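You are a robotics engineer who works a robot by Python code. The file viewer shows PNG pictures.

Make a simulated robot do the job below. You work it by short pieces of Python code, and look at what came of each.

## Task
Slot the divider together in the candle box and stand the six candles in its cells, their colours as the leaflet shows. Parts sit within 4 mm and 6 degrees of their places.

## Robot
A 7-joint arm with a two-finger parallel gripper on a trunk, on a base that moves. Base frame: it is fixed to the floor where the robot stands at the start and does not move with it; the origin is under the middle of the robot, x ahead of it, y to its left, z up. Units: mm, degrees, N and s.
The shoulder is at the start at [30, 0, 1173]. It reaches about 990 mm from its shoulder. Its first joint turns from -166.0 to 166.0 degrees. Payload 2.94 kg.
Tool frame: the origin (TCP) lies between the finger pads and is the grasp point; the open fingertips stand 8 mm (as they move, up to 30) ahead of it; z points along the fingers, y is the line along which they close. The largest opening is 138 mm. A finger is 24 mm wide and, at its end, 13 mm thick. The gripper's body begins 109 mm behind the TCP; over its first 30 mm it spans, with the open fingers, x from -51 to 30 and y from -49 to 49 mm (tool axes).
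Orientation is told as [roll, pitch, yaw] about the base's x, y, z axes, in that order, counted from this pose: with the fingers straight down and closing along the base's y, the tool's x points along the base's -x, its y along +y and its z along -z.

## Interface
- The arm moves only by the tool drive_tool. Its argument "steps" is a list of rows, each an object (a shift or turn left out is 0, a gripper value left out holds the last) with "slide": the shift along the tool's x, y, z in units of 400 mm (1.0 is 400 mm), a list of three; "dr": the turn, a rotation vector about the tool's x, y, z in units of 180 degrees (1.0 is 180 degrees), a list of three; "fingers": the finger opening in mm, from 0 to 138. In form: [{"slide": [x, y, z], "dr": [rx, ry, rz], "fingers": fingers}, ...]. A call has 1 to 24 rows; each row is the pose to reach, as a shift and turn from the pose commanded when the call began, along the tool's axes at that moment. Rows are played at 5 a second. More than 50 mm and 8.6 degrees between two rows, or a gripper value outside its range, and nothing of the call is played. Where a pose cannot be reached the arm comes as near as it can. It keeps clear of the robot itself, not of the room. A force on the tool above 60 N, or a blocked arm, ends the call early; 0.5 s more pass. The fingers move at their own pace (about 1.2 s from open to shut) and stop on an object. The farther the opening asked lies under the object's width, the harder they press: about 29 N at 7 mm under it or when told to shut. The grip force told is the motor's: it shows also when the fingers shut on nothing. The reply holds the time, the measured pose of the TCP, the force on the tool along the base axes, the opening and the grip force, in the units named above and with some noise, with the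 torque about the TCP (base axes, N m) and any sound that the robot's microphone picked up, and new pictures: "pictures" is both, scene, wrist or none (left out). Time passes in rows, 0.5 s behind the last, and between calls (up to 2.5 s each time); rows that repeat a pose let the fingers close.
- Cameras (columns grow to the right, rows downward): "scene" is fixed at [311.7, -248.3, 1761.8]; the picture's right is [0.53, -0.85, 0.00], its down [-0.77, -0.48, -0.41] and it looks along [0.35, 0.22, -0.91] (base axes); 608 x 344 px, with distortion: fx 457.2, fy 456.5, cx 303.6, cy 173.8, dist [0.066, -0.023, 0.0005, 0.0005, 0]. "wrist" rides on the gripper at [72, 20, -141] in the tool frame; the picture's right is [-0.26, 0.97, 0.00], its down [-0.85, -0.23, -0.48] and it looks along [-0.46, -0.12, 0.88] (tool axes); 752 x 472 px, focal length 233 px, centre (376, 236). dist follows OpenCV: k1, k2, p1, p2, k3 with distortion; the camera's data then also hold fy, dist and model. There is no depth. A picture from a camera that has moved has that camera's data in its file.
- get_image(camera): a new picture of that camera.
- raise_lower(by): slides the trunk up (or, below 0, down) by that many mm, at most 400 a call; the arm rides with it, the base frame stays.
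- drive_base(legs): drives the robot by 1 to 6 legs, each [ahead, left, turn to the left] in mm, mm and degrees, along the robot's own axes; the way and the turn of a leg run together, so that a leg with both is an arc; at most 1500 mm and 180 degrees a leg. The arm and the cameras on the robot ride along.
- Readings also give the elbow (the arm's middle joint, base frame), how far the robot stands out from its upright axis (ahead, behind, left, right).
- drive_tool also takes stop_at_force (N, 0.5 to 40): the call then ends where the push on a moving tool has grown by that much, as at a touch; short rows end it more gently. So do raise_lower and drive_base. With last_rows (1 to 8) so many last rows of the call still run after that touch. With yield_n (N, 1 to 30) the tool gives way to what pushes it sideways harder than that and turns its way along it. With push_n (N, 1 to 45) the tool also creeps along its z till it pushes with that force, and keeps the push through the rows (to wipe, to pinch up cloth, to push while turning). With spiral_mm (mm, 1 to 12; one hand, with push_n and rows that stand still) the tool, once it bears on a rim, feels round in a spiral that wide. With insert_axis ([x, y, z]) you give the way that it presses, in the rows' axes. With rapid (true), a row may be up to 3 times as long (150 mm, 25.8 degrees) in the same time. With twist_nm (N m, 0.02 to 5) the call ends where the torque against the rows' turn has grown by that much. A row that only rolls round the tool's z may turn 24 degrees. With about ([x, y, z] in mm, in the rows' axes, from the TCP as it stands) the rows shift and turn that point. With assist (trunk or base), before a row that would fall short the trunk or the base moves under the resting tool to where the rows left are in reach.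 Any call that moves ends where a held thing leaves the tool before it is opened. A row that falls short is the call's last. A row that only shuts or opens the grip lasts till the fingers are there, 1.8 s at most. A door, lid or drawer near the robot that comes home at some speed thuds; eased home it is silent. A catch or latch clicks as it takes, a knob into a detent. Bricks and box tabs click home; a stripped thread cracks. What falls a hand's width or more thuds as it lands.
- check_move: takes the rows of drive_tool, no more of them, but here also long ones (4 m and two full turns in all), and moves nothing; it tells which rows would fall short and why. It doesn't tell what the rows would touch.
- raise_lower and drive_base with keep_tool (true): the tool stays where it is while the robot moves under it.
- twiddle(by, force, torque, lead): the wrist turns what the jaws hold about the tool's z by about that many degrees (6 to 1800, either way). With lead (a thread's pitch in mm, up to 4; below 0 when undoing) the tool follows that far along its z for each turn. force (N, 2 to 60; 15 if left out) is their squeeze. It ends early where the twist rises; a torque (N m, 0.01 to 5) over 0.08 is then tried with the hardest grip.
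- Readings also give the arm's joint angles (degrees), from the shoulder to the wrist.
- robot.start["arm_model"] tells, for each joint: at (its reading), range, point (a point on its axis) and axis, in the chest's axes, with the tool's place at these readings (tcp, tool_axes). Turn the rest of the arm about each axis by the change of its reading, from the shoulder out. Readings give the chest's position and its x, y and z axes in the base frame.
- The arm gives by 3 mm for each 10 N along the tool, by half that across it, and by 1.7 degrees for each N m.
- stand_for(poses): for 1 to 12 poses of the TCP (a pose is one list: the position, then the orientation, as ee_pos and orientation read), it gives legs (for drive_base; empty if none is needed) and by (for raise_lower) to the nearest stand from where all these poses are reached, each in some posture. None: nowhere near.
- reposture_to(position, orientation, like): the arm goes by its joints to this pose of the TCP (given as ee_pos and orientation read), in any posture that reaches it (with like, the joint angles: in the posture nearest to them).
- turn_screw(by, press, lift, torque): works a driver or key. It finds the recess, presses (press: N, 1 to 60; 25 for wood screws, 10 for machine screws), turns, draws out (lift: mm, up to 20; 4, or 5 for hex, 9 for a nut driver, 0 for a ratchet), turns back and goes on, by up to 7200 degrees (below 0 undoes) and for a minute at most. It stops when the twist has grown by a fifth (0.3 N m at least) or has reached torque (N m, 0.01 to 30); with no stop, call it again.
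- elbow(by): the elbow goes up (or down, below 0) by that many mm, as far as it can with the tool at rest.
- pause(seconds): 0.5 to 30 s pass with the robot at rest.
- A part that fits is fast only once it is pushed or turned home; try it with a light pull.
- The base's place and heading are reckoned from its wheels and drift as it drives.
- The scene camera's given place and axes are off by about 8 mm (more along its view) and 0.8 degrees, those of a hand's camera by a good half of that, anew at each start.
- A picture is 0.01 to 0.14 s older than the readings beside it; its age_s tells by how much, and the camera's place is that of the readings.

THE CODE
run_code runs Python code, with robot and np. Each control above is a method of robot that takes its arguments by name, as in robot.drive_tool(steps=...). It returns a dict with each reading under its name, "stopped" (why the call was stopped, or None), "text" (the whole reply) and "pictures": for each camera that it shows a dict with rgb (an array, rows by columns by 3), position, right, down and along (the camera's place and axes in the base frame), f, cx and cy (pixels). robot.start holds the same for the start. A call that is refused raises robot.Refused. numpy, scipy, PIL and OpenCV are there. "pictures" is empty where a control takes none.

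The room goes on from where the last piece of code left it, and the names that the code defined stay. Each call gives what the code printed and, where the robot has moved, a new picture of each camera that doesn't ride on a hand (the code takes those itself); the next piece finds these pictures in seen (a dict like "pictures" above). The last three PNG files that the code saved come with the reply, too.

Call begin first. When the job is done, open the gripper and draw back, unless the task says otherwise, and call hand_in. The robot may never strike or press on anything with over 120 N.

Request:
begin()

```text
The code runs in /workdir/runs/start0.
clock: 0.0
ee_pos: [324.7, -330.0, 1120.3]
orientation: [0.0, 0.0, 0.0]
wrist_force: [-0.7, -0.3, 0.1]
moment: [0.06, -0.03, 0.01]
finger_gap: 138.1
finger_force: 0.1
joint angles: [57.7, 13.0, 10.9, 103.4, -2.7, 63.8, -45.9]
elbow: [96.2, -91.8, 1516.6]
trunk travel left (down, up): [-394.0, 60.0]
robot x, y, heading: [-0.8, -0.8, 0.2]
stands out: [375.0, 283.0, 283.0, 423.0]
chest position: [-1.2, -2.0, 1173.5]
chest axes: [[1.0, 0.0, 0.0], [0.0, 1.0, 0.0], [0.0, 0.0, 1.0]]
at 0 s; pictures: scene
```

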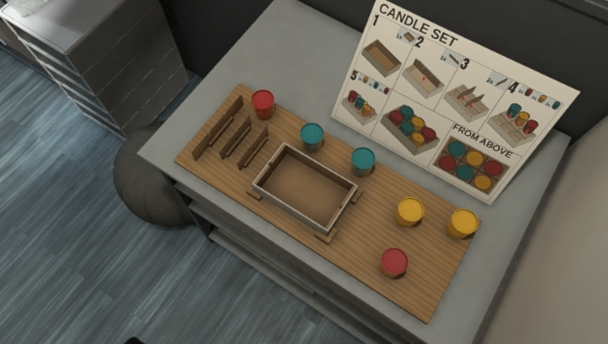

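```python
import numpy as np, cv2
from PIL import Image
print({k:v for k,v in robot.start.items() if k not in('pictures',)})
r=robot.get_image(camera='scene')
print(r.keys())
p=r['pictures']['scene']; print({k:v for k,v in p.items() if k!='rgb'})
Image.fromarray(p['rgb']).resize((1824,1032),Image.LANCZOS).save('s.png')
r=robot.get_image(camera='wrist')
p=r['pictures']['wrist']; print({k:v for k,v in p.items() if k!='rgb'})
Image.fromarray(p['rgb']).resize((1504,944),Image.LANCZOS).save('w.png')
```

```text
{'stopped': None, 'text': 'clock: 0.0\nee_pos: [324.7, -330.0, 1120.3]\norientation: [0.0, 0.0, 0.0]\nwrist_force: [-0.7, -0.3, 0.1]\nmoment: [0.06, -0.03, 0.01]\nfinger_gap: 138.1\nfinger_force: 0.1\njoint angles: [57.7, 13.0, 10.9, 103.4, -2.7, 63.8, -45.9]\nelbow: [96.2, -91.8, 1516.6]\ntrunk travel left (down, up): [-394.0, 60.0]\nrobot x, y, heading: [-0.8, -0.8, 0.2]\nstands out: [375.0, 283.0, 283.0, 423.0]\nchest position: [-1.2, -2.0, 1173.5]\nchest axes: [[1.0, 0.0, 0.0], [0.0, 1.0, 0.0], [0.0, 0.0, 1.0]]', 'clock': 0.0, 'ee_pos': [324.7, -330.0, 1120.3], 'orientation': [0.0, 0.0, 0.0], 'wrist_force': [-0.7, -0.3, 0.1], 'moment': [0.06, -0.03, 0.01], 'finger_gap': 138.1, 'finger_force': 0.1, 'joint angles': [57.7, 13.0, 10.9, 103.4, -2.7, 63.8, -45.9], 'elbow': [96.2, -91.8, 1516.6], 'trunk travel left (down, up)': [-394.0, 60.0], 'robot x, y, heading': [-0.8, -0.8, 0.2], 'stands out': [375.0, 283.0, 283.0, 423.0], 'chest position': [-1.2, -2.0, 1173.5], 'chest axes': [[1.0, 0.0, 0.0], [0.0, 1.0, 0.0], [0.0, 0.0, 1.0]], 'arm_model': {'at': [57.74, 13.01, 10.93, 103.41, -2.73, 63.83, -45.87], 'range': [[-164.0, 164.0], [-84.0, 118.0], [-147.0, 147.0], [2.0, 147.0], [-164.0, 164.0], [-115.0, 115.0], [-172.0, 172.0]], 'point': [[30.0, 0.0, -140.0], [30.0, 0.0,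 0.0], [43.0, -20.6, 105.2], [96.2, -92.7, 343.2], [175.5, -176.8, 324.5], [324.2, -330.2, 219.5], [324.2, -330.2, 149.5]], 'axis': [[0.0, 0.0, -1.0], [0.8456, 0.5338, 0.0], [0.1202, -0.1904, 0.9743], [0.7316, 0.6804, 0.0427], [0.6249, -0.6442, -0.441], [0.7178, 0.6962, 0.0], [0.0, 0.0001, -1.0]], 'slides': [False, False, False, False, False, False, False], 'tcp': [324.2, -330.2, -52.5], 'tool_axes': [[-1.0, 0.0001, 0.0], [0.0001, 1.0, 0.0001], [0.0, 0.0001, -1.0]]}}
dict_keys(['stopped', 'text', 'taken', 'pictures'])
{'position': array([ 311.7, -248.3, 1761.8]), 'right': array([ 0.5268, -0.85  ,  0.    ]), 'down': array([-0.7749, -0.4803, -0.411 ]), 'along': array([ 0.3493,  0.2165, -0.9117]), 'f': 457.2, 'cx': 303.6, 'cy': 173.8, 'fy': 456.5, 'dist': array([ 0.066 , -0.023 ,  0.0005,  0.0005,  0.    ]), 'model': 'radial', 'age_s': 0.02}
{'position': array([ 252.3, -310.9, 1260.8]), 'right': array([ 0.2621,  0.9651, -0.0012]), 'down': array([ 0.8489, -0.23  ,  0.476 ]), 'along': array([ 0.459 , -0.1258, -0.8795]), 'f': 233.1, 'cx': 376.0, 'cy': 236.0, 'age_s': 0.044}
at 0 s; pictures: s.png, w.png
```

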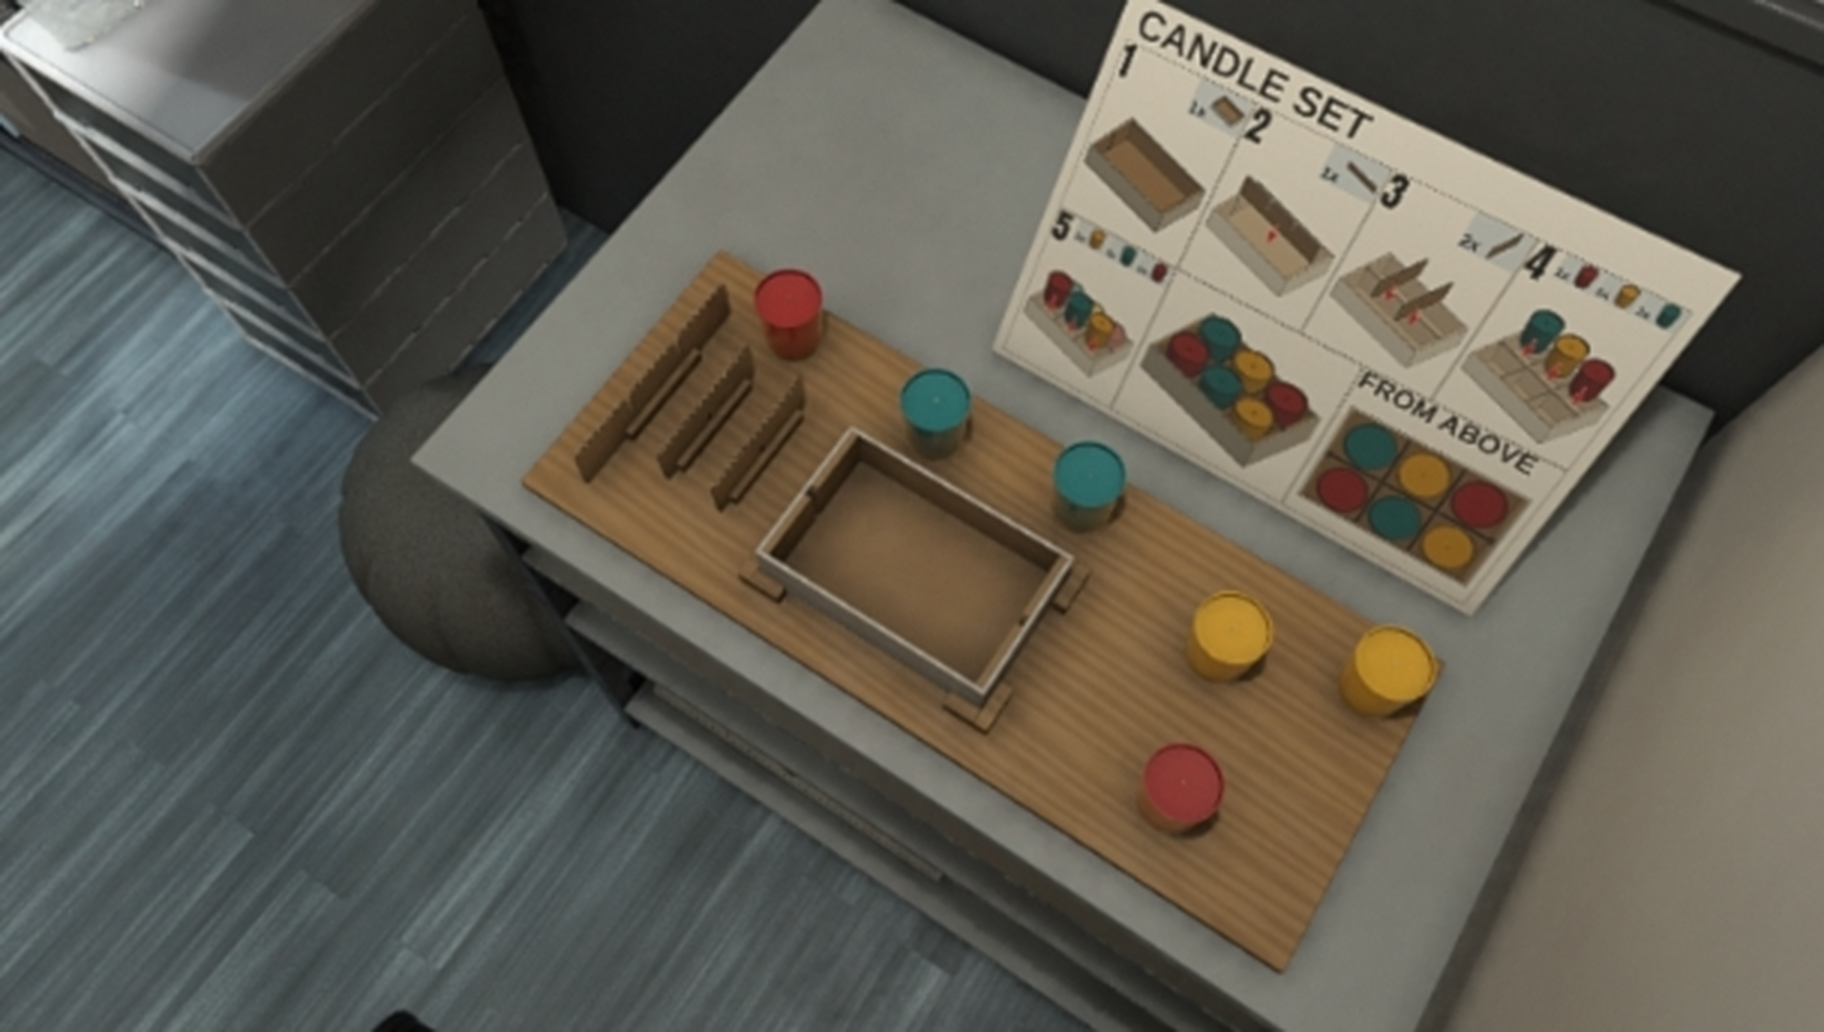

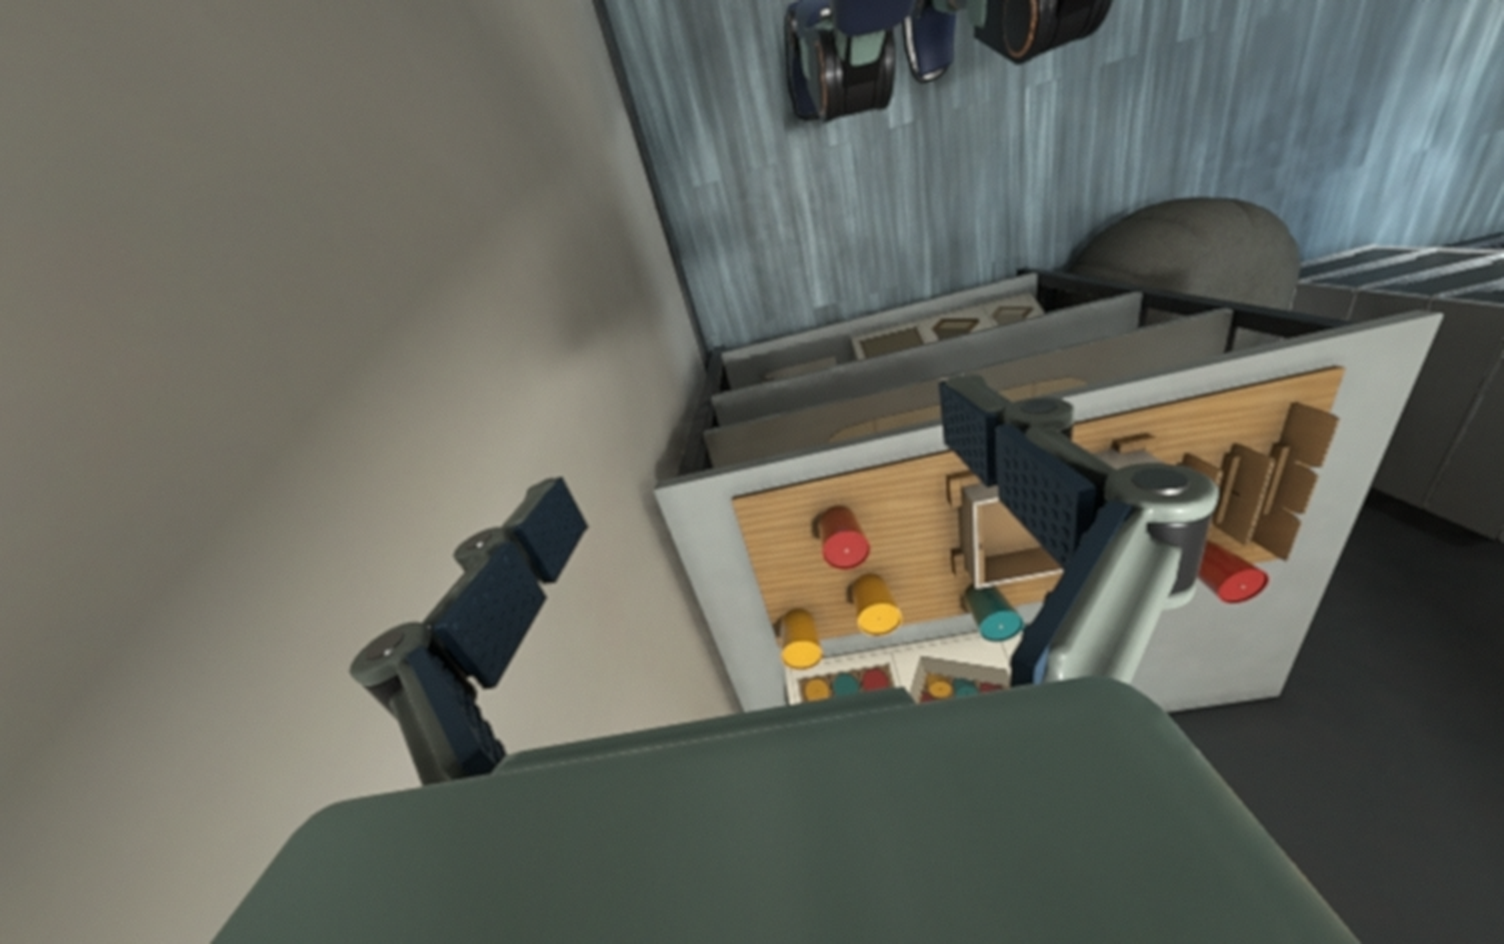

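```python
from scipy.spatial.transform import Rotation as Rot
import pickle, os
def ray(p,u,v):
    x=(u-p['cx'])/p['f']; y=(v-p['cy'])/p.get('fy',p['f'])
    if 'dist' in p:
        K=np.array([[p['f'],0,p['cx']],[0,p.get('fy',p['f']),p['cy']],[0,0,1]])
        x,y=cv2.undistortPoints(np.array([[[u,v]]],float),K,np.array(p['dist']))[0,0]
    d=np.array(p['along'])+x*np.array(p['right'])+y*np.array(p['down'])
    return np.array(p['position'],float),d/np.linalg.norm(d)
def onz(p,u,v,z):
    o,d=ray(p,u,v); return o+d*(z-o[2])/d[2]
def proj(p,X):
    X=np.atleast_2d(np.array(X,float))-p['position']
    z=X@p['along']; x=X@p['right']/z; y=X@p['down']/z
    if 'dist' in p:
        k1,k2,p1,p2,k3=p['dist']; r2=x*x+y*y; s=1+k1*r2+k2*r2**2+k3*r2**3
        x,y=x*s+2*p1*x*y+p2*(r2+2*x*x), y*s+p1*(r2+2*y*y)+2*p2*x*y
    return np.stack([p['cx']+p['f']*x,p['cy']+p.get('fy',p['f'])*y],1)
def tri(obs):
    A=np.zeros((3,3));b=np.zeros(3);rs=[]
    for p,u,v in obs:
        o,d=ray(p,u,v);M=np.eye(3)-np.outer(d,d);A+=M;b+=M@o;rs.append((o,M))
    X=np.linalg.solve(A,b)
    return X,[round(float(np.linalg.norm(M@(X-o))),1) for o,M in rs]
np.set_printoptions(precision=2,suppress=True)
S0=robot.get_image(camera='scene')['pictures']['scene']; W0=p
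pairs={'boardNR':((1283,968),(734,497)),'boardNL':((525,483),(1340,367)),'red1':((1183,782),(846,550)),'yel1':((1232,629),(879,619)),'yel2':((1393,663),(801,652)),'teal':((1089,474),(1000,626)),'red2':((788,297),(1243,586)),'tableNL':((412,461),(1441,314)),'boxFR':((1073,559),(977,586))}
for k,(a,b) in pairs.items():
    print(k,tri([(S0,a[0]/3-.33,a[1]/3-.33),(W0,b[0]/2-.25,b[1]/2-.25)]))
```

```text
boardNR (array([ 543.24, -411.07,  757.18]), [3.6, 3.6])
boardNL (array([562.45, 280.  , 748.89]), [1.1, 1.1])
red1 (array([ 600.73, -291.09,  832.27]), [4.1, 4.1])
yel1 (array([ 717.4 , -269.96,  833.71]), [3.7, 3.7])
yel2 (array([ 755.16, -377.38,  829.85]), [4.0, 4.0])
teal (array([ 775.51, -122.34,  828.41]), [3.1, 3.1])
red2 (array([788.03, 164.03, 825.31]), [0.4, 0.4])
tableNL (array([531.49, 375.52, 740.61]), [1.3, 1.3])
boxFR (array([ 713.35, -143.76,  814.89]), [2.3, 2.3])
at 0 s; pictures: none, as the robot has not moved
```

```python
R0=np.diag([-1.,1,-1])
def Rof(o): return Rot.from_euler('xyz',o,degrees=True).as_matrix()@R0
def rpy(R): return Rot.from_matrix(R@R0.T).as_euler('xyz',degrees=True)
ST={'last':robot.start,'cp':np.array(robot.start['ee_pos'],float),'cR':Rof(robot.start['orientation'])}
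def brief(r):
    return f"t={r['clock']} pos={r['ee_pos']} ori={r['orientation']} F={r['wrist_force']} M={r['moment']} gap={r['finger_gap']} ff={r['finger_force']} stop={r['stopped']}"
def sync(r=None):
    if r is None: r=robot.pause(seconds=0.5)
    ST['last']=r; ST['cp']=np.array(r['ee_pos'],float); ST['cR']=Rof(r['orientation']); return r
def mkrows(p0,Ra,p1,Rb,step=40,astep=7,n=None):
    dp=Ra.T@(np.array(p1,float)-p0); rv=Rot.from_matrix(Ra.T@Rb).as_rotvec(degrees=True)
    if n is None: n=max(1,int(np.ceil(max(np.linalg.norm(dp)/step,np.linalg.norm(rv)/astep))))
    return [{'slide':(dp*i/n/400).tolist(),'dr':(rv*i/n/180).tolist()} for i in range(1,n+1)]
def move(pos=None,ori=None,fingers=None,step=40,astep=7,hold=0,verbose=True,**kw):
    p1=ST['cp'].copy() if pos is None else np.array(pos,float)
    Rb=ST['cR'] if ori is None else (Rof(ori) if np.ndim(ori)==1 else ori)
    while True:
        rows=mkrows(ST['cp'],ST['cR'],p1,Rb,step,astep)
        part=len(rows)+hold>24
        if part: rows=rows[:min(20,len(rows)-1)]
        else: rows=rows+[dict(rows[-1]) for _ in range(hold)]
        if fingers is not None:
            for w in rows: w['fingers']=float(fingers)
        r=robot.drive_tool(steps=rows,**kw)
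        ST['last']=r
        if r['stopped']:
            sync(r); break
        ST['cp']=ST['cp']+ST['cR']@(np.array(rows[-1]['slide'])*400)
        ST['cR']=ST['cR']@Rot.from_rotvec(np.array(rows[-1]['dr'])*180,degrees=True).as_matrix()
        if not part: break
    if verbose: print(brief(r))
    extra=[l for l in r['text'].split('\n') if l.split(':')[0] not in ('clock','ee_pos','orientation','wrist_force','moment','finger_gap','finger_force','joint angles','elbow','trunk travel left (down, up)','robot x, y, heading','stands out','chest position','chest axes')]
    if extra and verbose: print('  >>',extra)
    return r
PICS={}
def snap(name,cam='wrist',scale=2,save=True):
    p=robot.get_image(camera=cam)['pictures'][cam]; p['tcp']=ST['last']['ee_pos']; p['ori']=ST['last']['orientation']; PICS[name]=p
    if save:
        im=Image.fromarray(p['rgb']); im.resize((im.width*scale,im.height*scale),Image.LANCZOS).save(name+'.png')
    return p
print(robot.stand_for(poses=[[790,165,800,0,0,0],[755,-377,800,0,0,0],[600,-291,800,0,0,0],[650,230,790,0,0,0],[650,-40,900,0,0,90],[790,165,950,0,0,0],[755,-377,950,0,0,0]])['text'])
r=move([420,-100,1080],[0,0,0])
print(r['text'])
snap('w1')
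```

```text
legs: [[150.0, -75.0, 0.0]]
by: 0.0
t=1.9 pos=[421.5, -98.4, 1081.4] ori=[-0.2, 0.0, 0.1] F=[0.1, -1.0, 1.0] M=[0.01, -0.02, -0.01] gap=138.1 ff=0.1 stop=None
  >> ["joints allow a turn about the tool's z of: [190.0, -220.0]"]
clock: 1.9
ee_pos: [421.5, -98.4, 1081.4]
orientation: [-0.2, 0.0, 0.1]
wrist_force: [0.1, -1.0, 1.0]
moment: [0.01, -0.02, -0.01]
finger_gap: 138.1
finger_force: 0.1
joint angles: [33.9, 10.5, 21.8, 114.4, -4.9, 56.1, -9.7]
elbow: [115.0, -40.8, 1521.5]
joints allow a turn about the tool's z of: [190.0, -220.0]
trunk travel left (down, up): [-394.0, 60.0]
robot x, y, heading: [-0.8, -0.8, 0.2]
stands out: [472.0, 283.0, 283.0, 283.0]
chest position: [-1.2, -2.1, 1173.5]
chest axes: [[1.0, 0.0, 0.0], [0.0, 1.0, 0.0002], [0.0, -0.0002, 1.0]]
at 2 s; pictures: scene, w1.png
```

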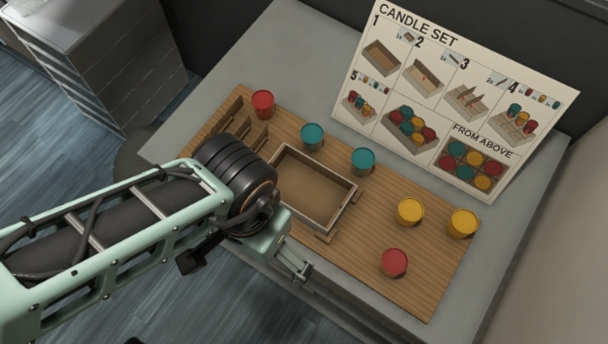

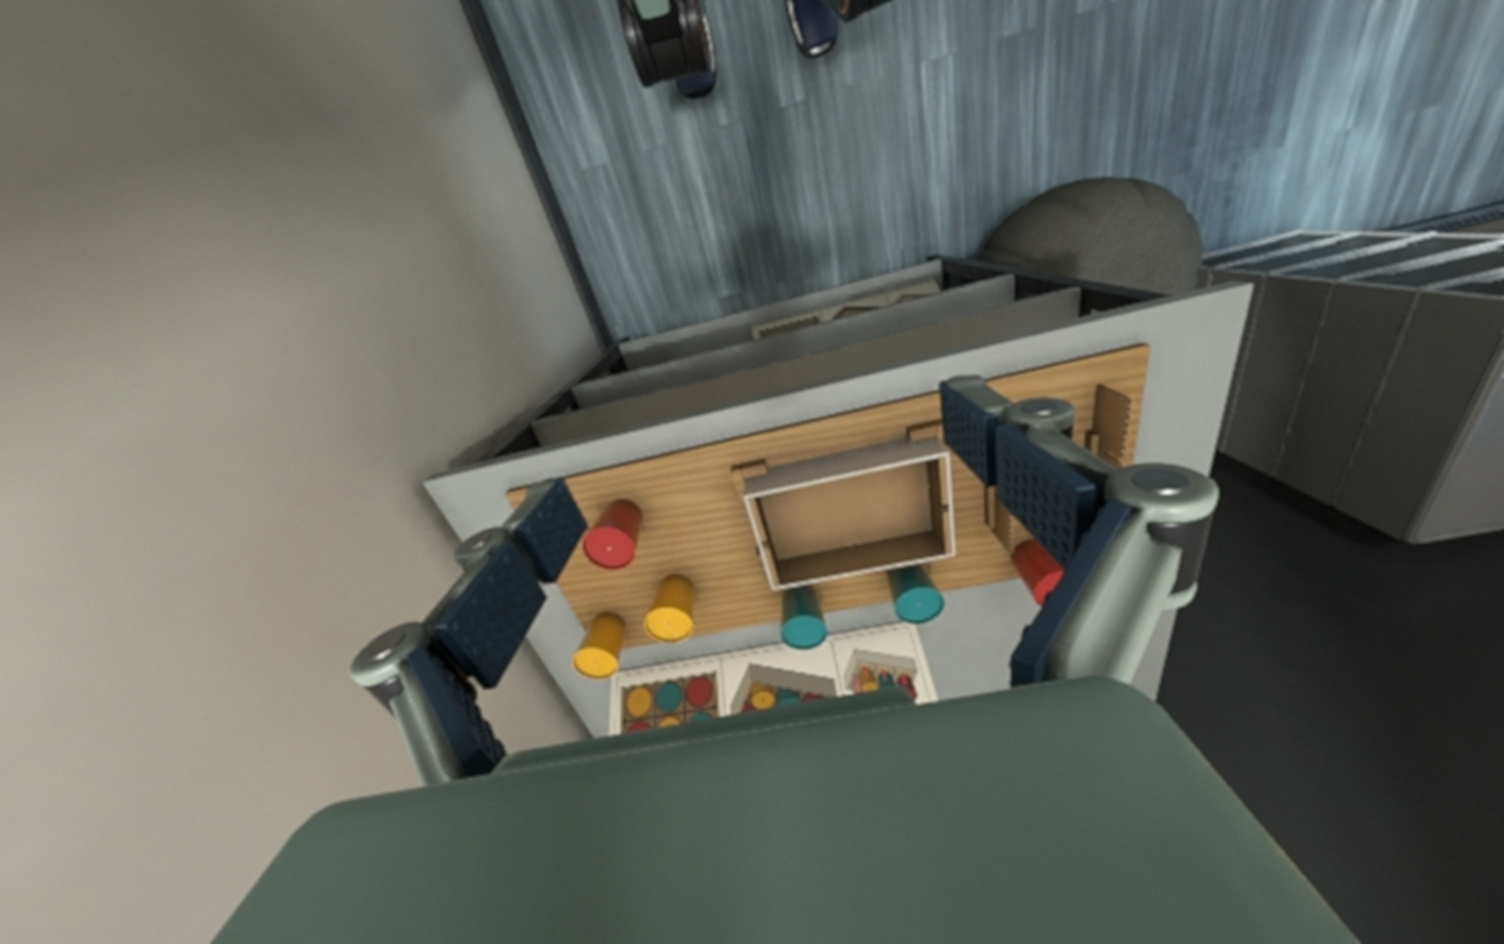

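```python
r=robot.drive_base(legs=[[170,-60,0]]); print(r['text']); sync(r)
print({k:v for k,v in r['pictures']['scene'].items() if k!='rgb'})
snap('w2')
```

```text
clock: 3.7
ee_pos: [590.2, -158.7, 1082.1]
orientation: [0.0, -0.1, 0.0]
wrist_force: [0.0, 0.3, 0.0]
moment: [0.0, -0.02, -0.02]
finger_gap: 138.1
finger_force: 0.1
joint angles: [34.1, 10.4, 21.8, 114.5, -4.6, 56.0, -10.1]
elbow: [288.1, -101.9, 1522.8]
trunk travel left (down, up): [-394.0, 60.0]
robot x, y, heading: [168.3, -59.6, 0.0]
stands out: [472.0, 283.0, 283.0, 283.0]
chest position: [168.6, -58.6, 1173.7]
chest axes: [[1.0, -0.0007, -0.0002], [0.0007, 1.0, 0.0001], [0.0002, -0.0001, 1.0]]
{'position': array([ 311.7, -248.3, 1761.8]), 'right': array([ 0.53, -0.85,  0.  ]), 'down': array([-0.77, -0.48, -0.41]), 'along': array([ 0.35,  0.22, -0.91]), 'f': 457.2, 'cx': 303.6, 'cy': 173.8, 'fy': 456.5, 'dist': array([ 0.07, -0.02,  0.  ,  0.  ,  0.  ]), 'model': 'radial', 'age_s': 0.039}
at 4 s; pictures: scene, w2.png
```

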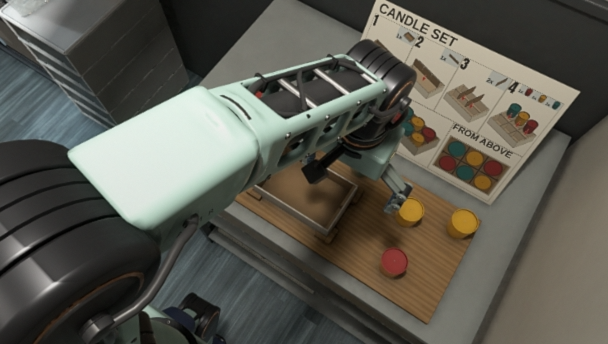

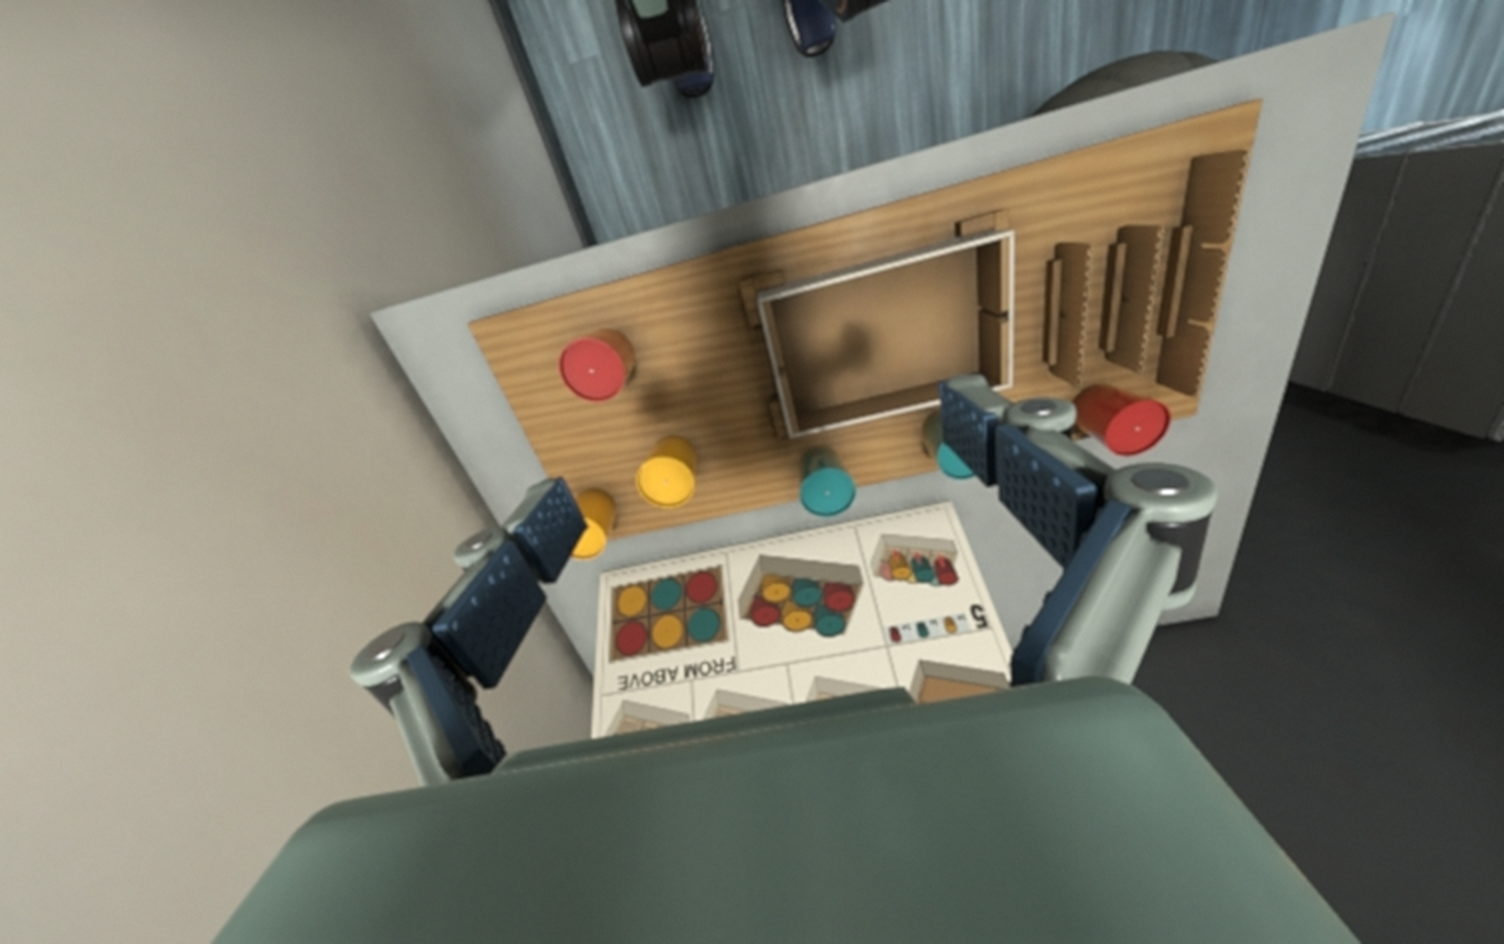

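```python
W2=PICS['w2']
def U(a,s): return (a[0]+.5)/s-.5,(a[1]+.5)/s-.5
for k,(a,b) in {'BL':((993,348),(951,502)),'BR':((1472,615),(600,574))}.items():
    print(k,tri([(S0,*U(a,3)),(W2,*U(b,2))]))
for z in (900,950,1000,1050): print(z,onz(S0,*U((1741,274),3),z))
```

```text
BL (array([914.86,  35.1 , 680.76]), [2.6, 2.6])
BR (array([ 834.59, -414.07,  789.73]), [5.0, 5.0])
900 [1132.09 -454.55  900.  ]
950 [1084.49 -442.59  950.  ]
1000 [1036.89 -430.62 1000.  ]
1050 [ 989.3  -418.65 1050.  ]
at 4 s; pictures: none, as the robot has not moved
```

```python
print(onz(S0,*U((993,348),3),745),onz(S0,*U((1472,615),3),745),onz(W2,*U((951,502),2),745),onz(W2,*U((600,574),2),745))
r=move([740,-170,1030],[0,-30,0],hold=2)
p=snap('w3')
Image.fromarray(p['rgb'][::-1,::-1]).resize((1880,1180),Image.LANCZOS).save('w3.png')
```

```text
[878.43  20.67 745.  ] [ 864.22 -420.38  745.  ] [868.24  12.07 745.  ] [ 861.1  -442.76  745.  ]
t=5.2 pos=[739.2, -171.0, 1032.0] ori=[-0.3, -29.8, 0.2] F=[-0.4, 1.1, 0.8] M=[-0.01, 0.01, -0.03] gap=138.1 ff=0.0 stop=None
  >> ['mean force: [0.63, 0.02, -0.23]', "joints allow a turn about the tool's z of: [240.0, -220.0]"]
at 5 s; pictures: scene, w3.png
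```

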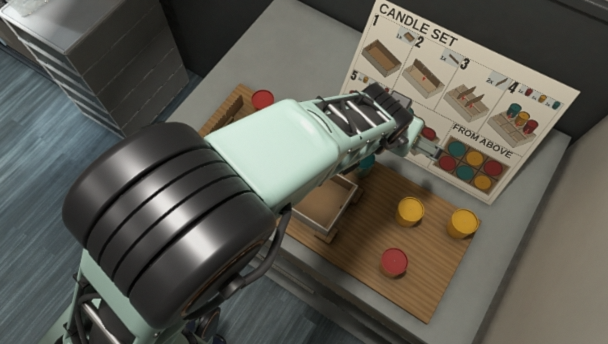

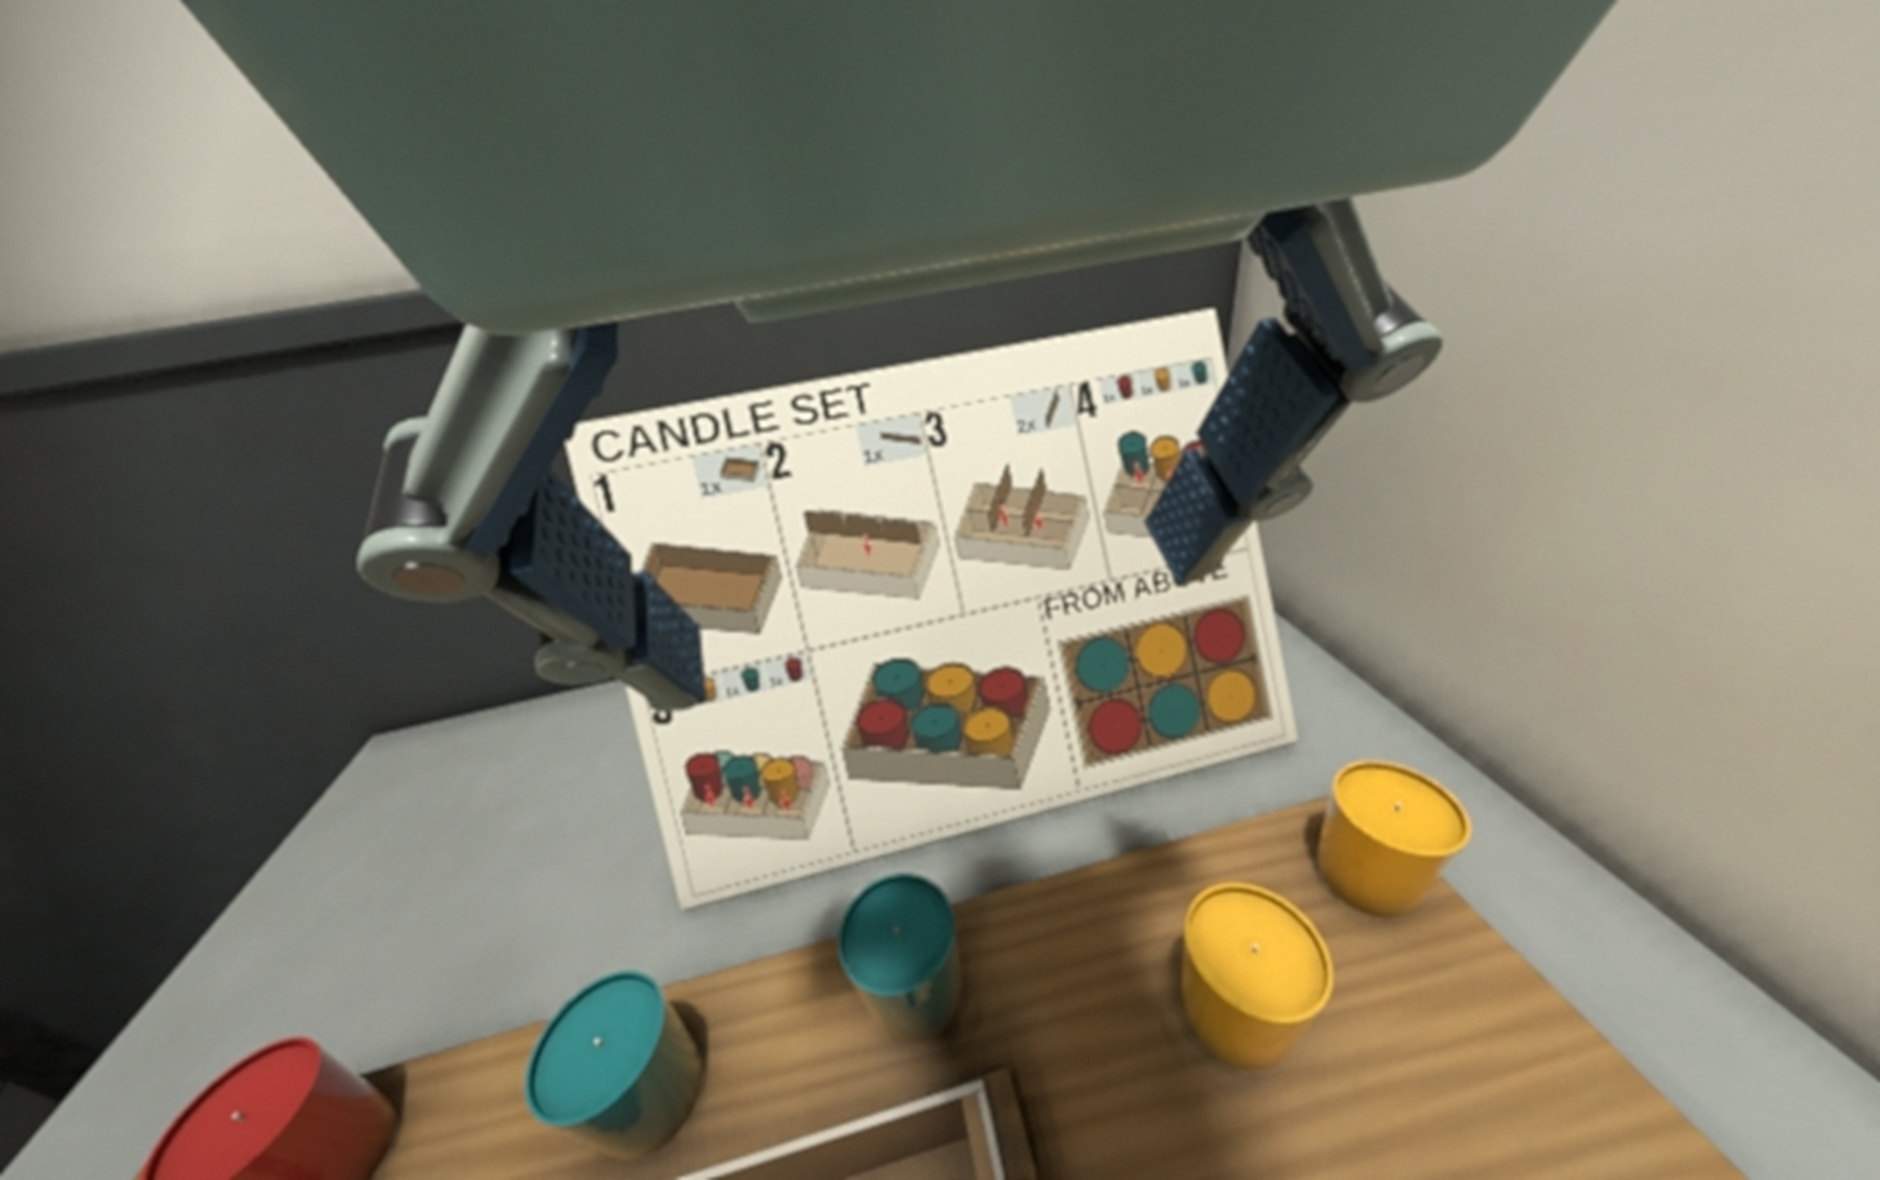

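```python
r=move([700,-60,930],[0,10,0],hold=3); snap('a1')
r=move([700,130,900],[0,10,0],hold=3); snap('a2')
r=move([650,120,880],[0,0,90],hold=3); snap('a3')
print(r['joint angles'])
```

```text
t=7.1 pos=[699.9, -61.6, 930.2] ori=[-0.2, 10.2, 0.0] F=[0.7, -0.1, 0.4] M=[-0.01, 0.03, 0.0] gap=138.1 ff=0.0 stop=None
  >> ['mean force: [0.12, 0.1, -0.26]', "joints allow a turn about the tool's z of: [210.0, -210.0]"]
t=8.9 pos=[698.8, 127.0, 900.5] ori=[-0.2, 10.1, 0.0] F=[-0.4, -0.4, 0.3] M=[0.01, -0.04, -0.01] gap=138.1 ff=0.0 stop=None
  >> ['mean force: [0.18, 0.42, -0.25]', "joints allow a turn about the tool's z of: [190.0, -230.0]"]
t=12.2 pos=[648.8, 121.6, 880.5] ori=[0.1, 0.2, 90.0] F=[-0.2, -0.1, -0.2] M=[-0.01, -0.01, 0.0] gap=138.1 ff=0.1 stop=None
  >> ['mean force: [-0.12, -0.07, 0.09]', "joints allow a turn about the tool's z of: [290.0, -150.0]"]
[0.9, 44.9, 29.5, 105.3, -33.9, 38.9, -41.4]
at 12 s; pictures: scene, a1.png, a2.png, a3.png
```

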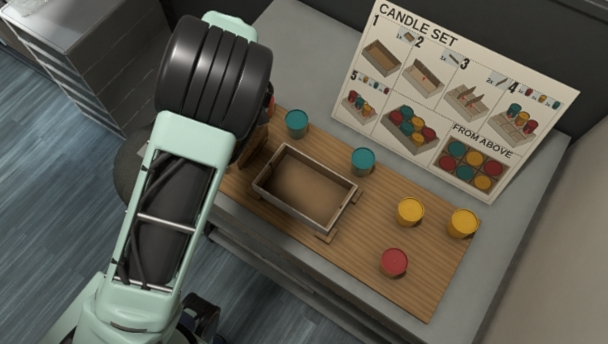

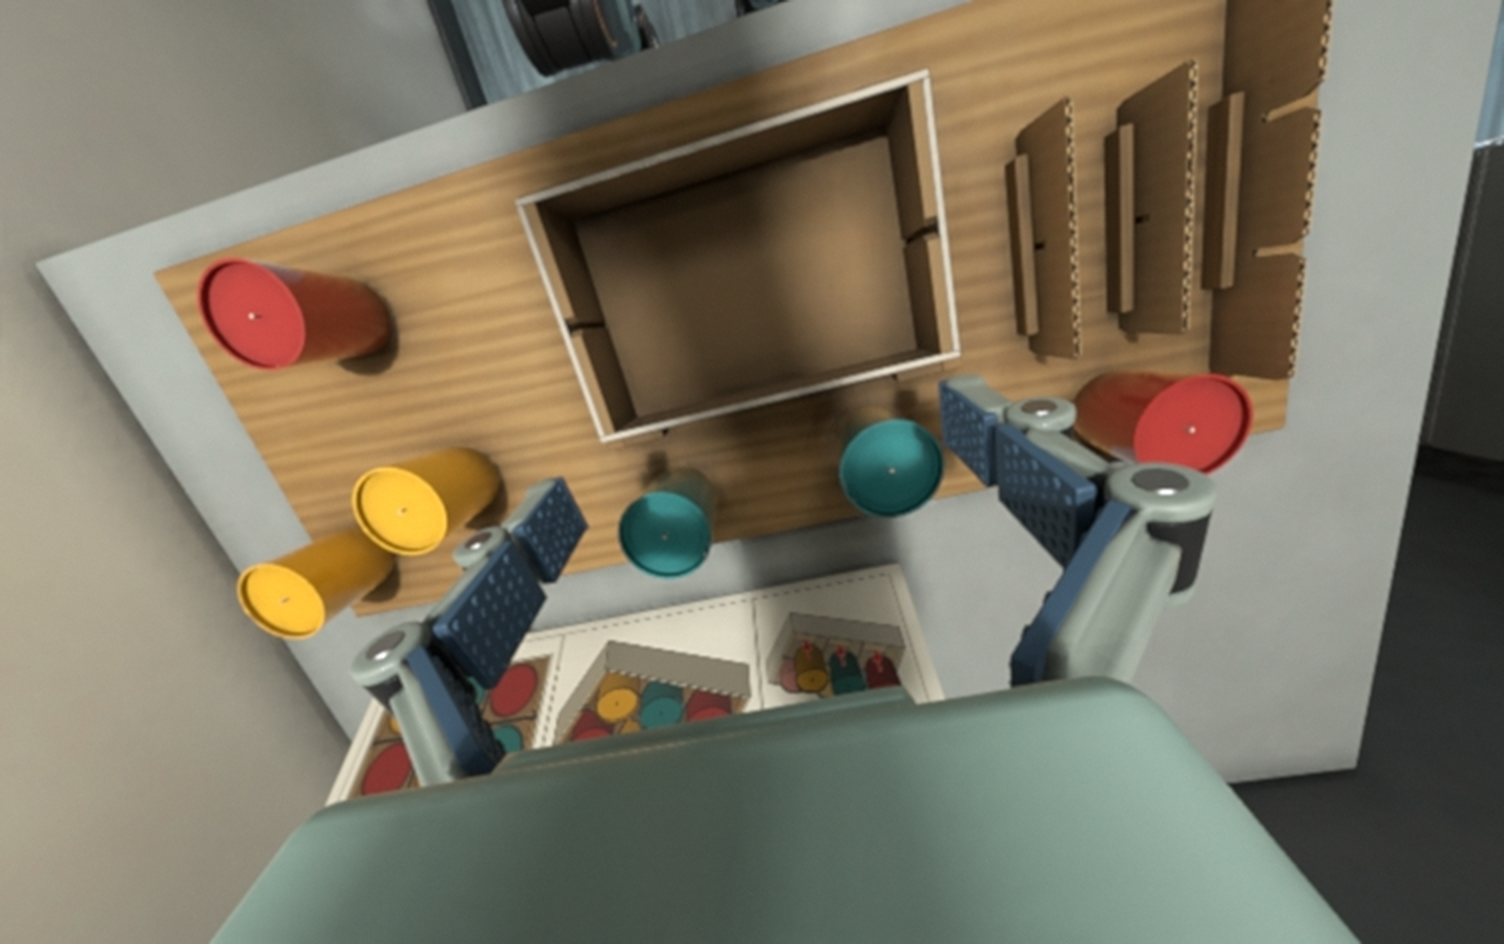

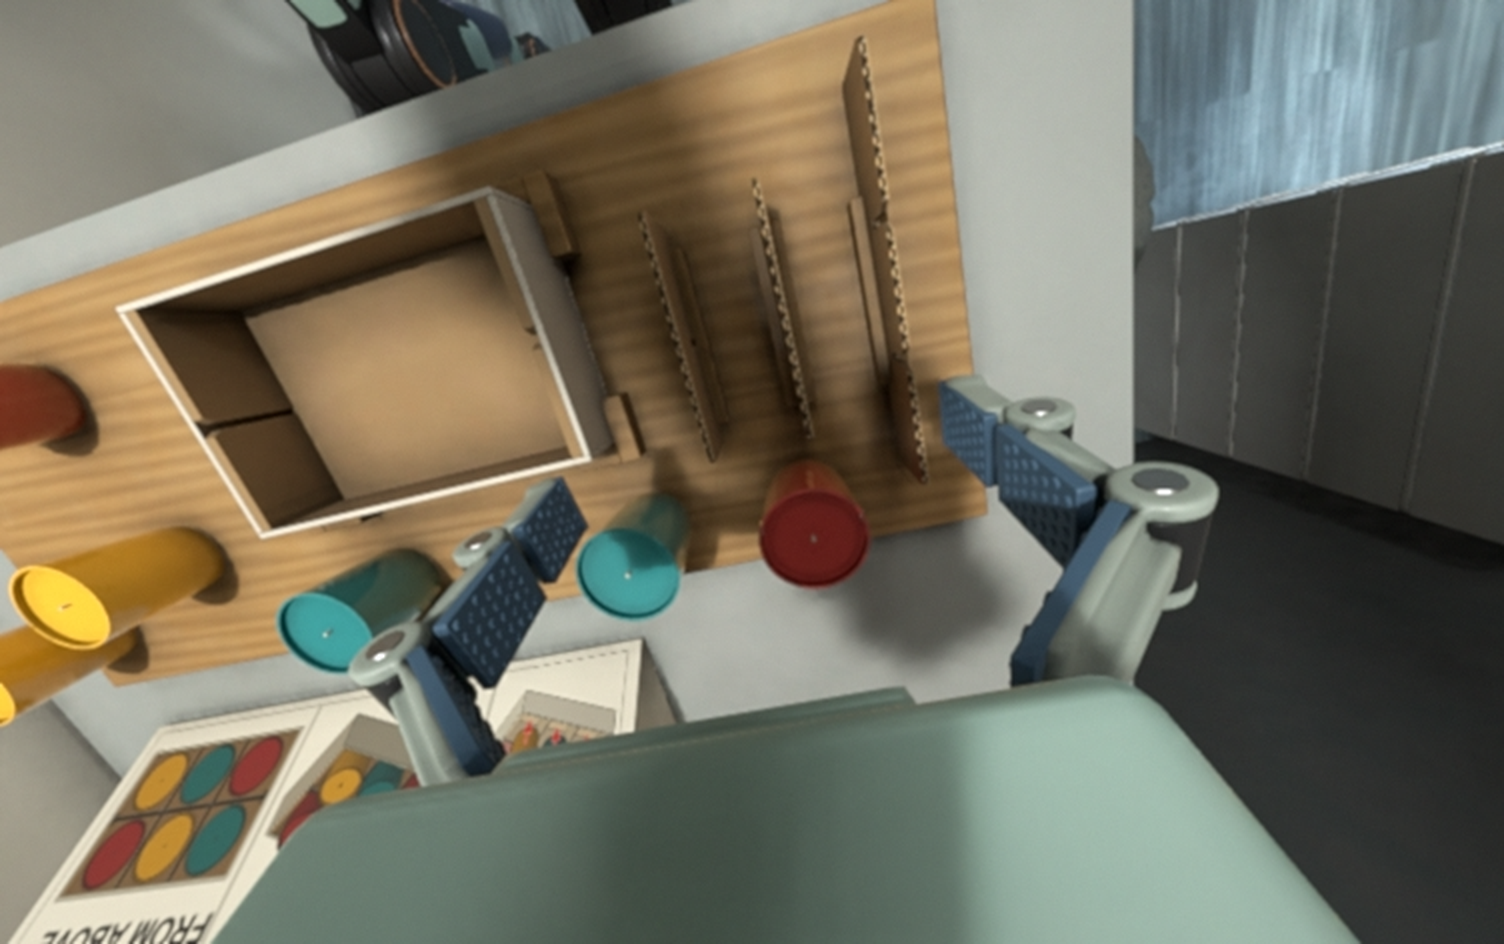

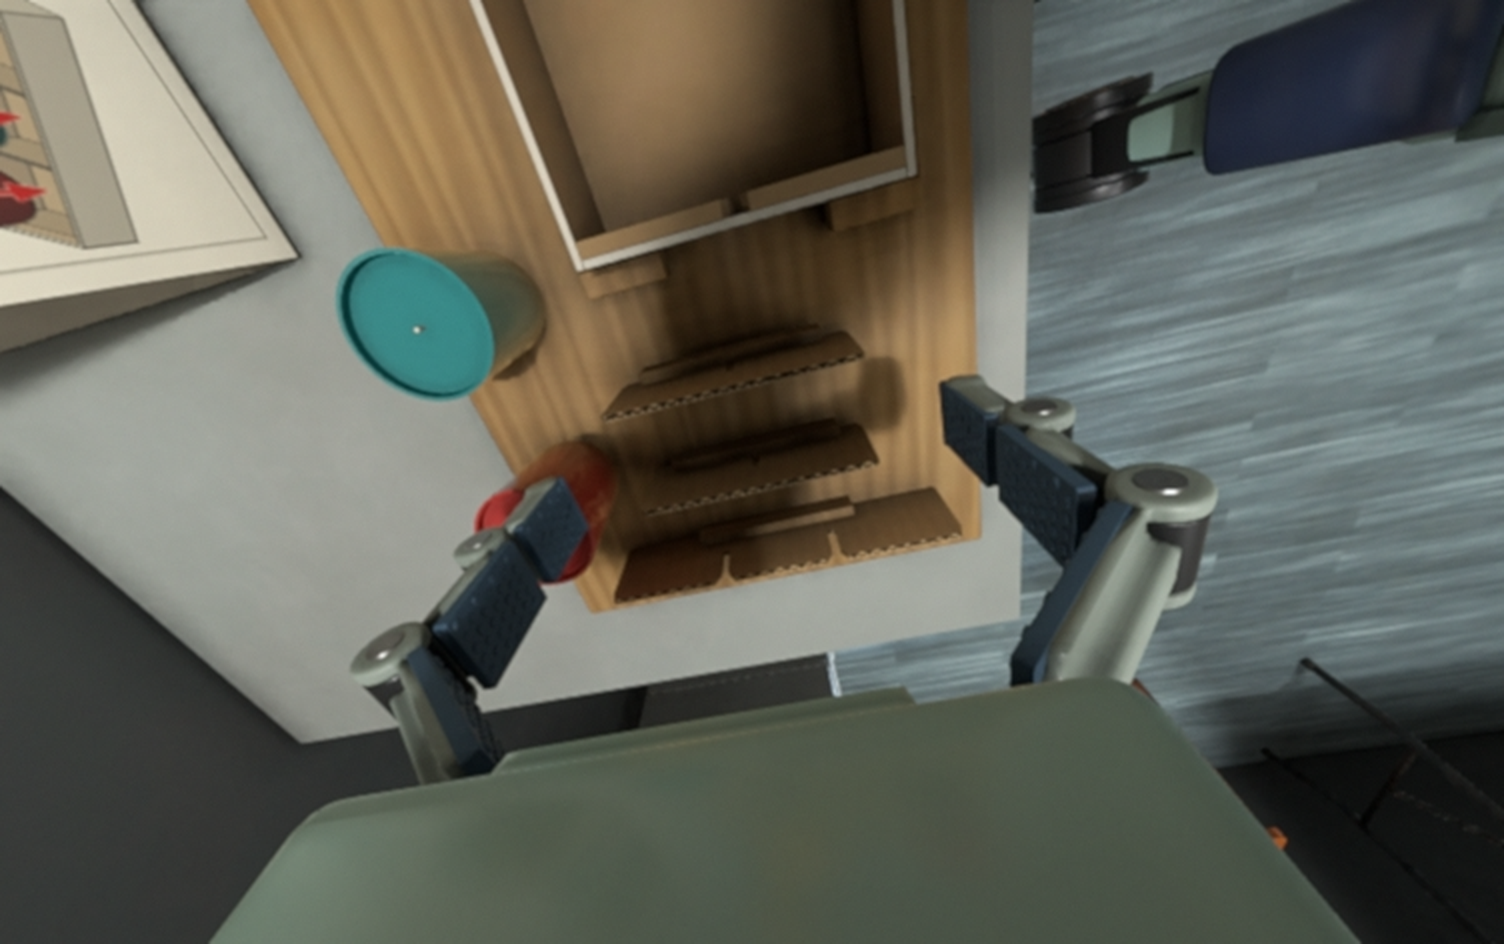

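```python
A1,A2,A3=PICS['a1'],PICS['a2'],PICS['a3']
print('teal L a1,a2',tri([(A1,*U((892,470),2)),(A2,*U((628,576),2))]))
print('teal R a1,a2',tri([(A1,*U((665,537),2)),(A2,*U((328,633),2))]))
print('red L a1,a2',tri([(A1,*U((1192,430),2)),(A2,*U((814,539),2))]))
print('yel1 a1,a2',tri([(A1,*U((403,511),2)),(A2,*U((66,607),2))]))
print('box BL',tri([(A1,*U((959,355),2)),(A2,*U((590,460),2)),(A3,*U((580,272),2))]))
print('box FL',tri([(A1,*U((928,71),2)),(A2,*U((491,187),2)),(A3,*U((916,176),2))]))
for z in (820,830,840,850): print(z,onz(A3,*U((418,329),2),z),onz(S0,*U((936,400),3),z),onz(S0,296,121,z))
s=snap('s1','scene',3)
a=Image.fromarray(np.hstack([S0['rgb'][60:200,200:400],s['rgb'][60:200,200:400]])); a.resize((1600,560),Image.LANCZOS).save('cmp.png')
print(ST['last']['text'])
```

```text
teal L a1,a2 (array([778.64,  10.66, 780.58]), [9.8, 9.8])
teal R a1,a2 (array([ 750.37, -131.66,  848.48]), [0.3, 0.3])
red L a1,a2 (array([756.78, 140.62, 849.62]), [0.1, 0.1])
yel1 a1,a2 (array([ 699.7 , -274.02,  847.6 ]), [0.2, 0.2])
box BL (array([695.14,  43.86, 836.07]), [1.9, 1.2, 2.9])
box FL (array([573.04,  46.5 , 834.45]), [1.6, 1.2, 2.6])
820 [776.52  49.12 820.  ] [772.19  14.79 820.  ] [780.43  63.53 820.  ]
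830 [769.25  49.05 830.  ] [767.3   11.99 830.  ] [775.46  60.22 830.  ]
840 [761.98  48.99 840.  ] [762.41   9.2  840.  ] [770.48  56.91 840.  ]
850 [754.7   48.92 850.  ] [757.52   6.41 850.  ] [765.5  53.6 850. ]
clock: 12.2
ee_pos: [648.8, 121.6, 880.5]
orientation: [0.1, 0.2, 90.0]
wrist_force: [-0.2, -0.1, -0.2]
mean force: [-0.12, -0.07, 0.09]
moment: [-0.01, -0.01, 0.0]
finger_gap: 138.1
finger_force: 0.1
joint angles: [0.9, 44.9, 29.5, 105.3, -33.9, 38.9, -41.4]
elbow: [473.2, -47.6, 1404.7]
joints allow a turn about the tool's z of: [290.0, -150.0]
trunk travel left (down, up): [-394.0, 60.0]
robot x, y, heading: [170.6, -61.0, -0.1]
stands out: [573.0, 283.0, 283.0, 283.0]
chest position: [169.0, -58.7, 1173.4]
chest axes: [[1.0, -0.0007, 0.0], [0.0007, 1.0, 0.0], [0.0, 0.0, 1.0]]
at 12 s; pictures: s1.png, cmp.png
```

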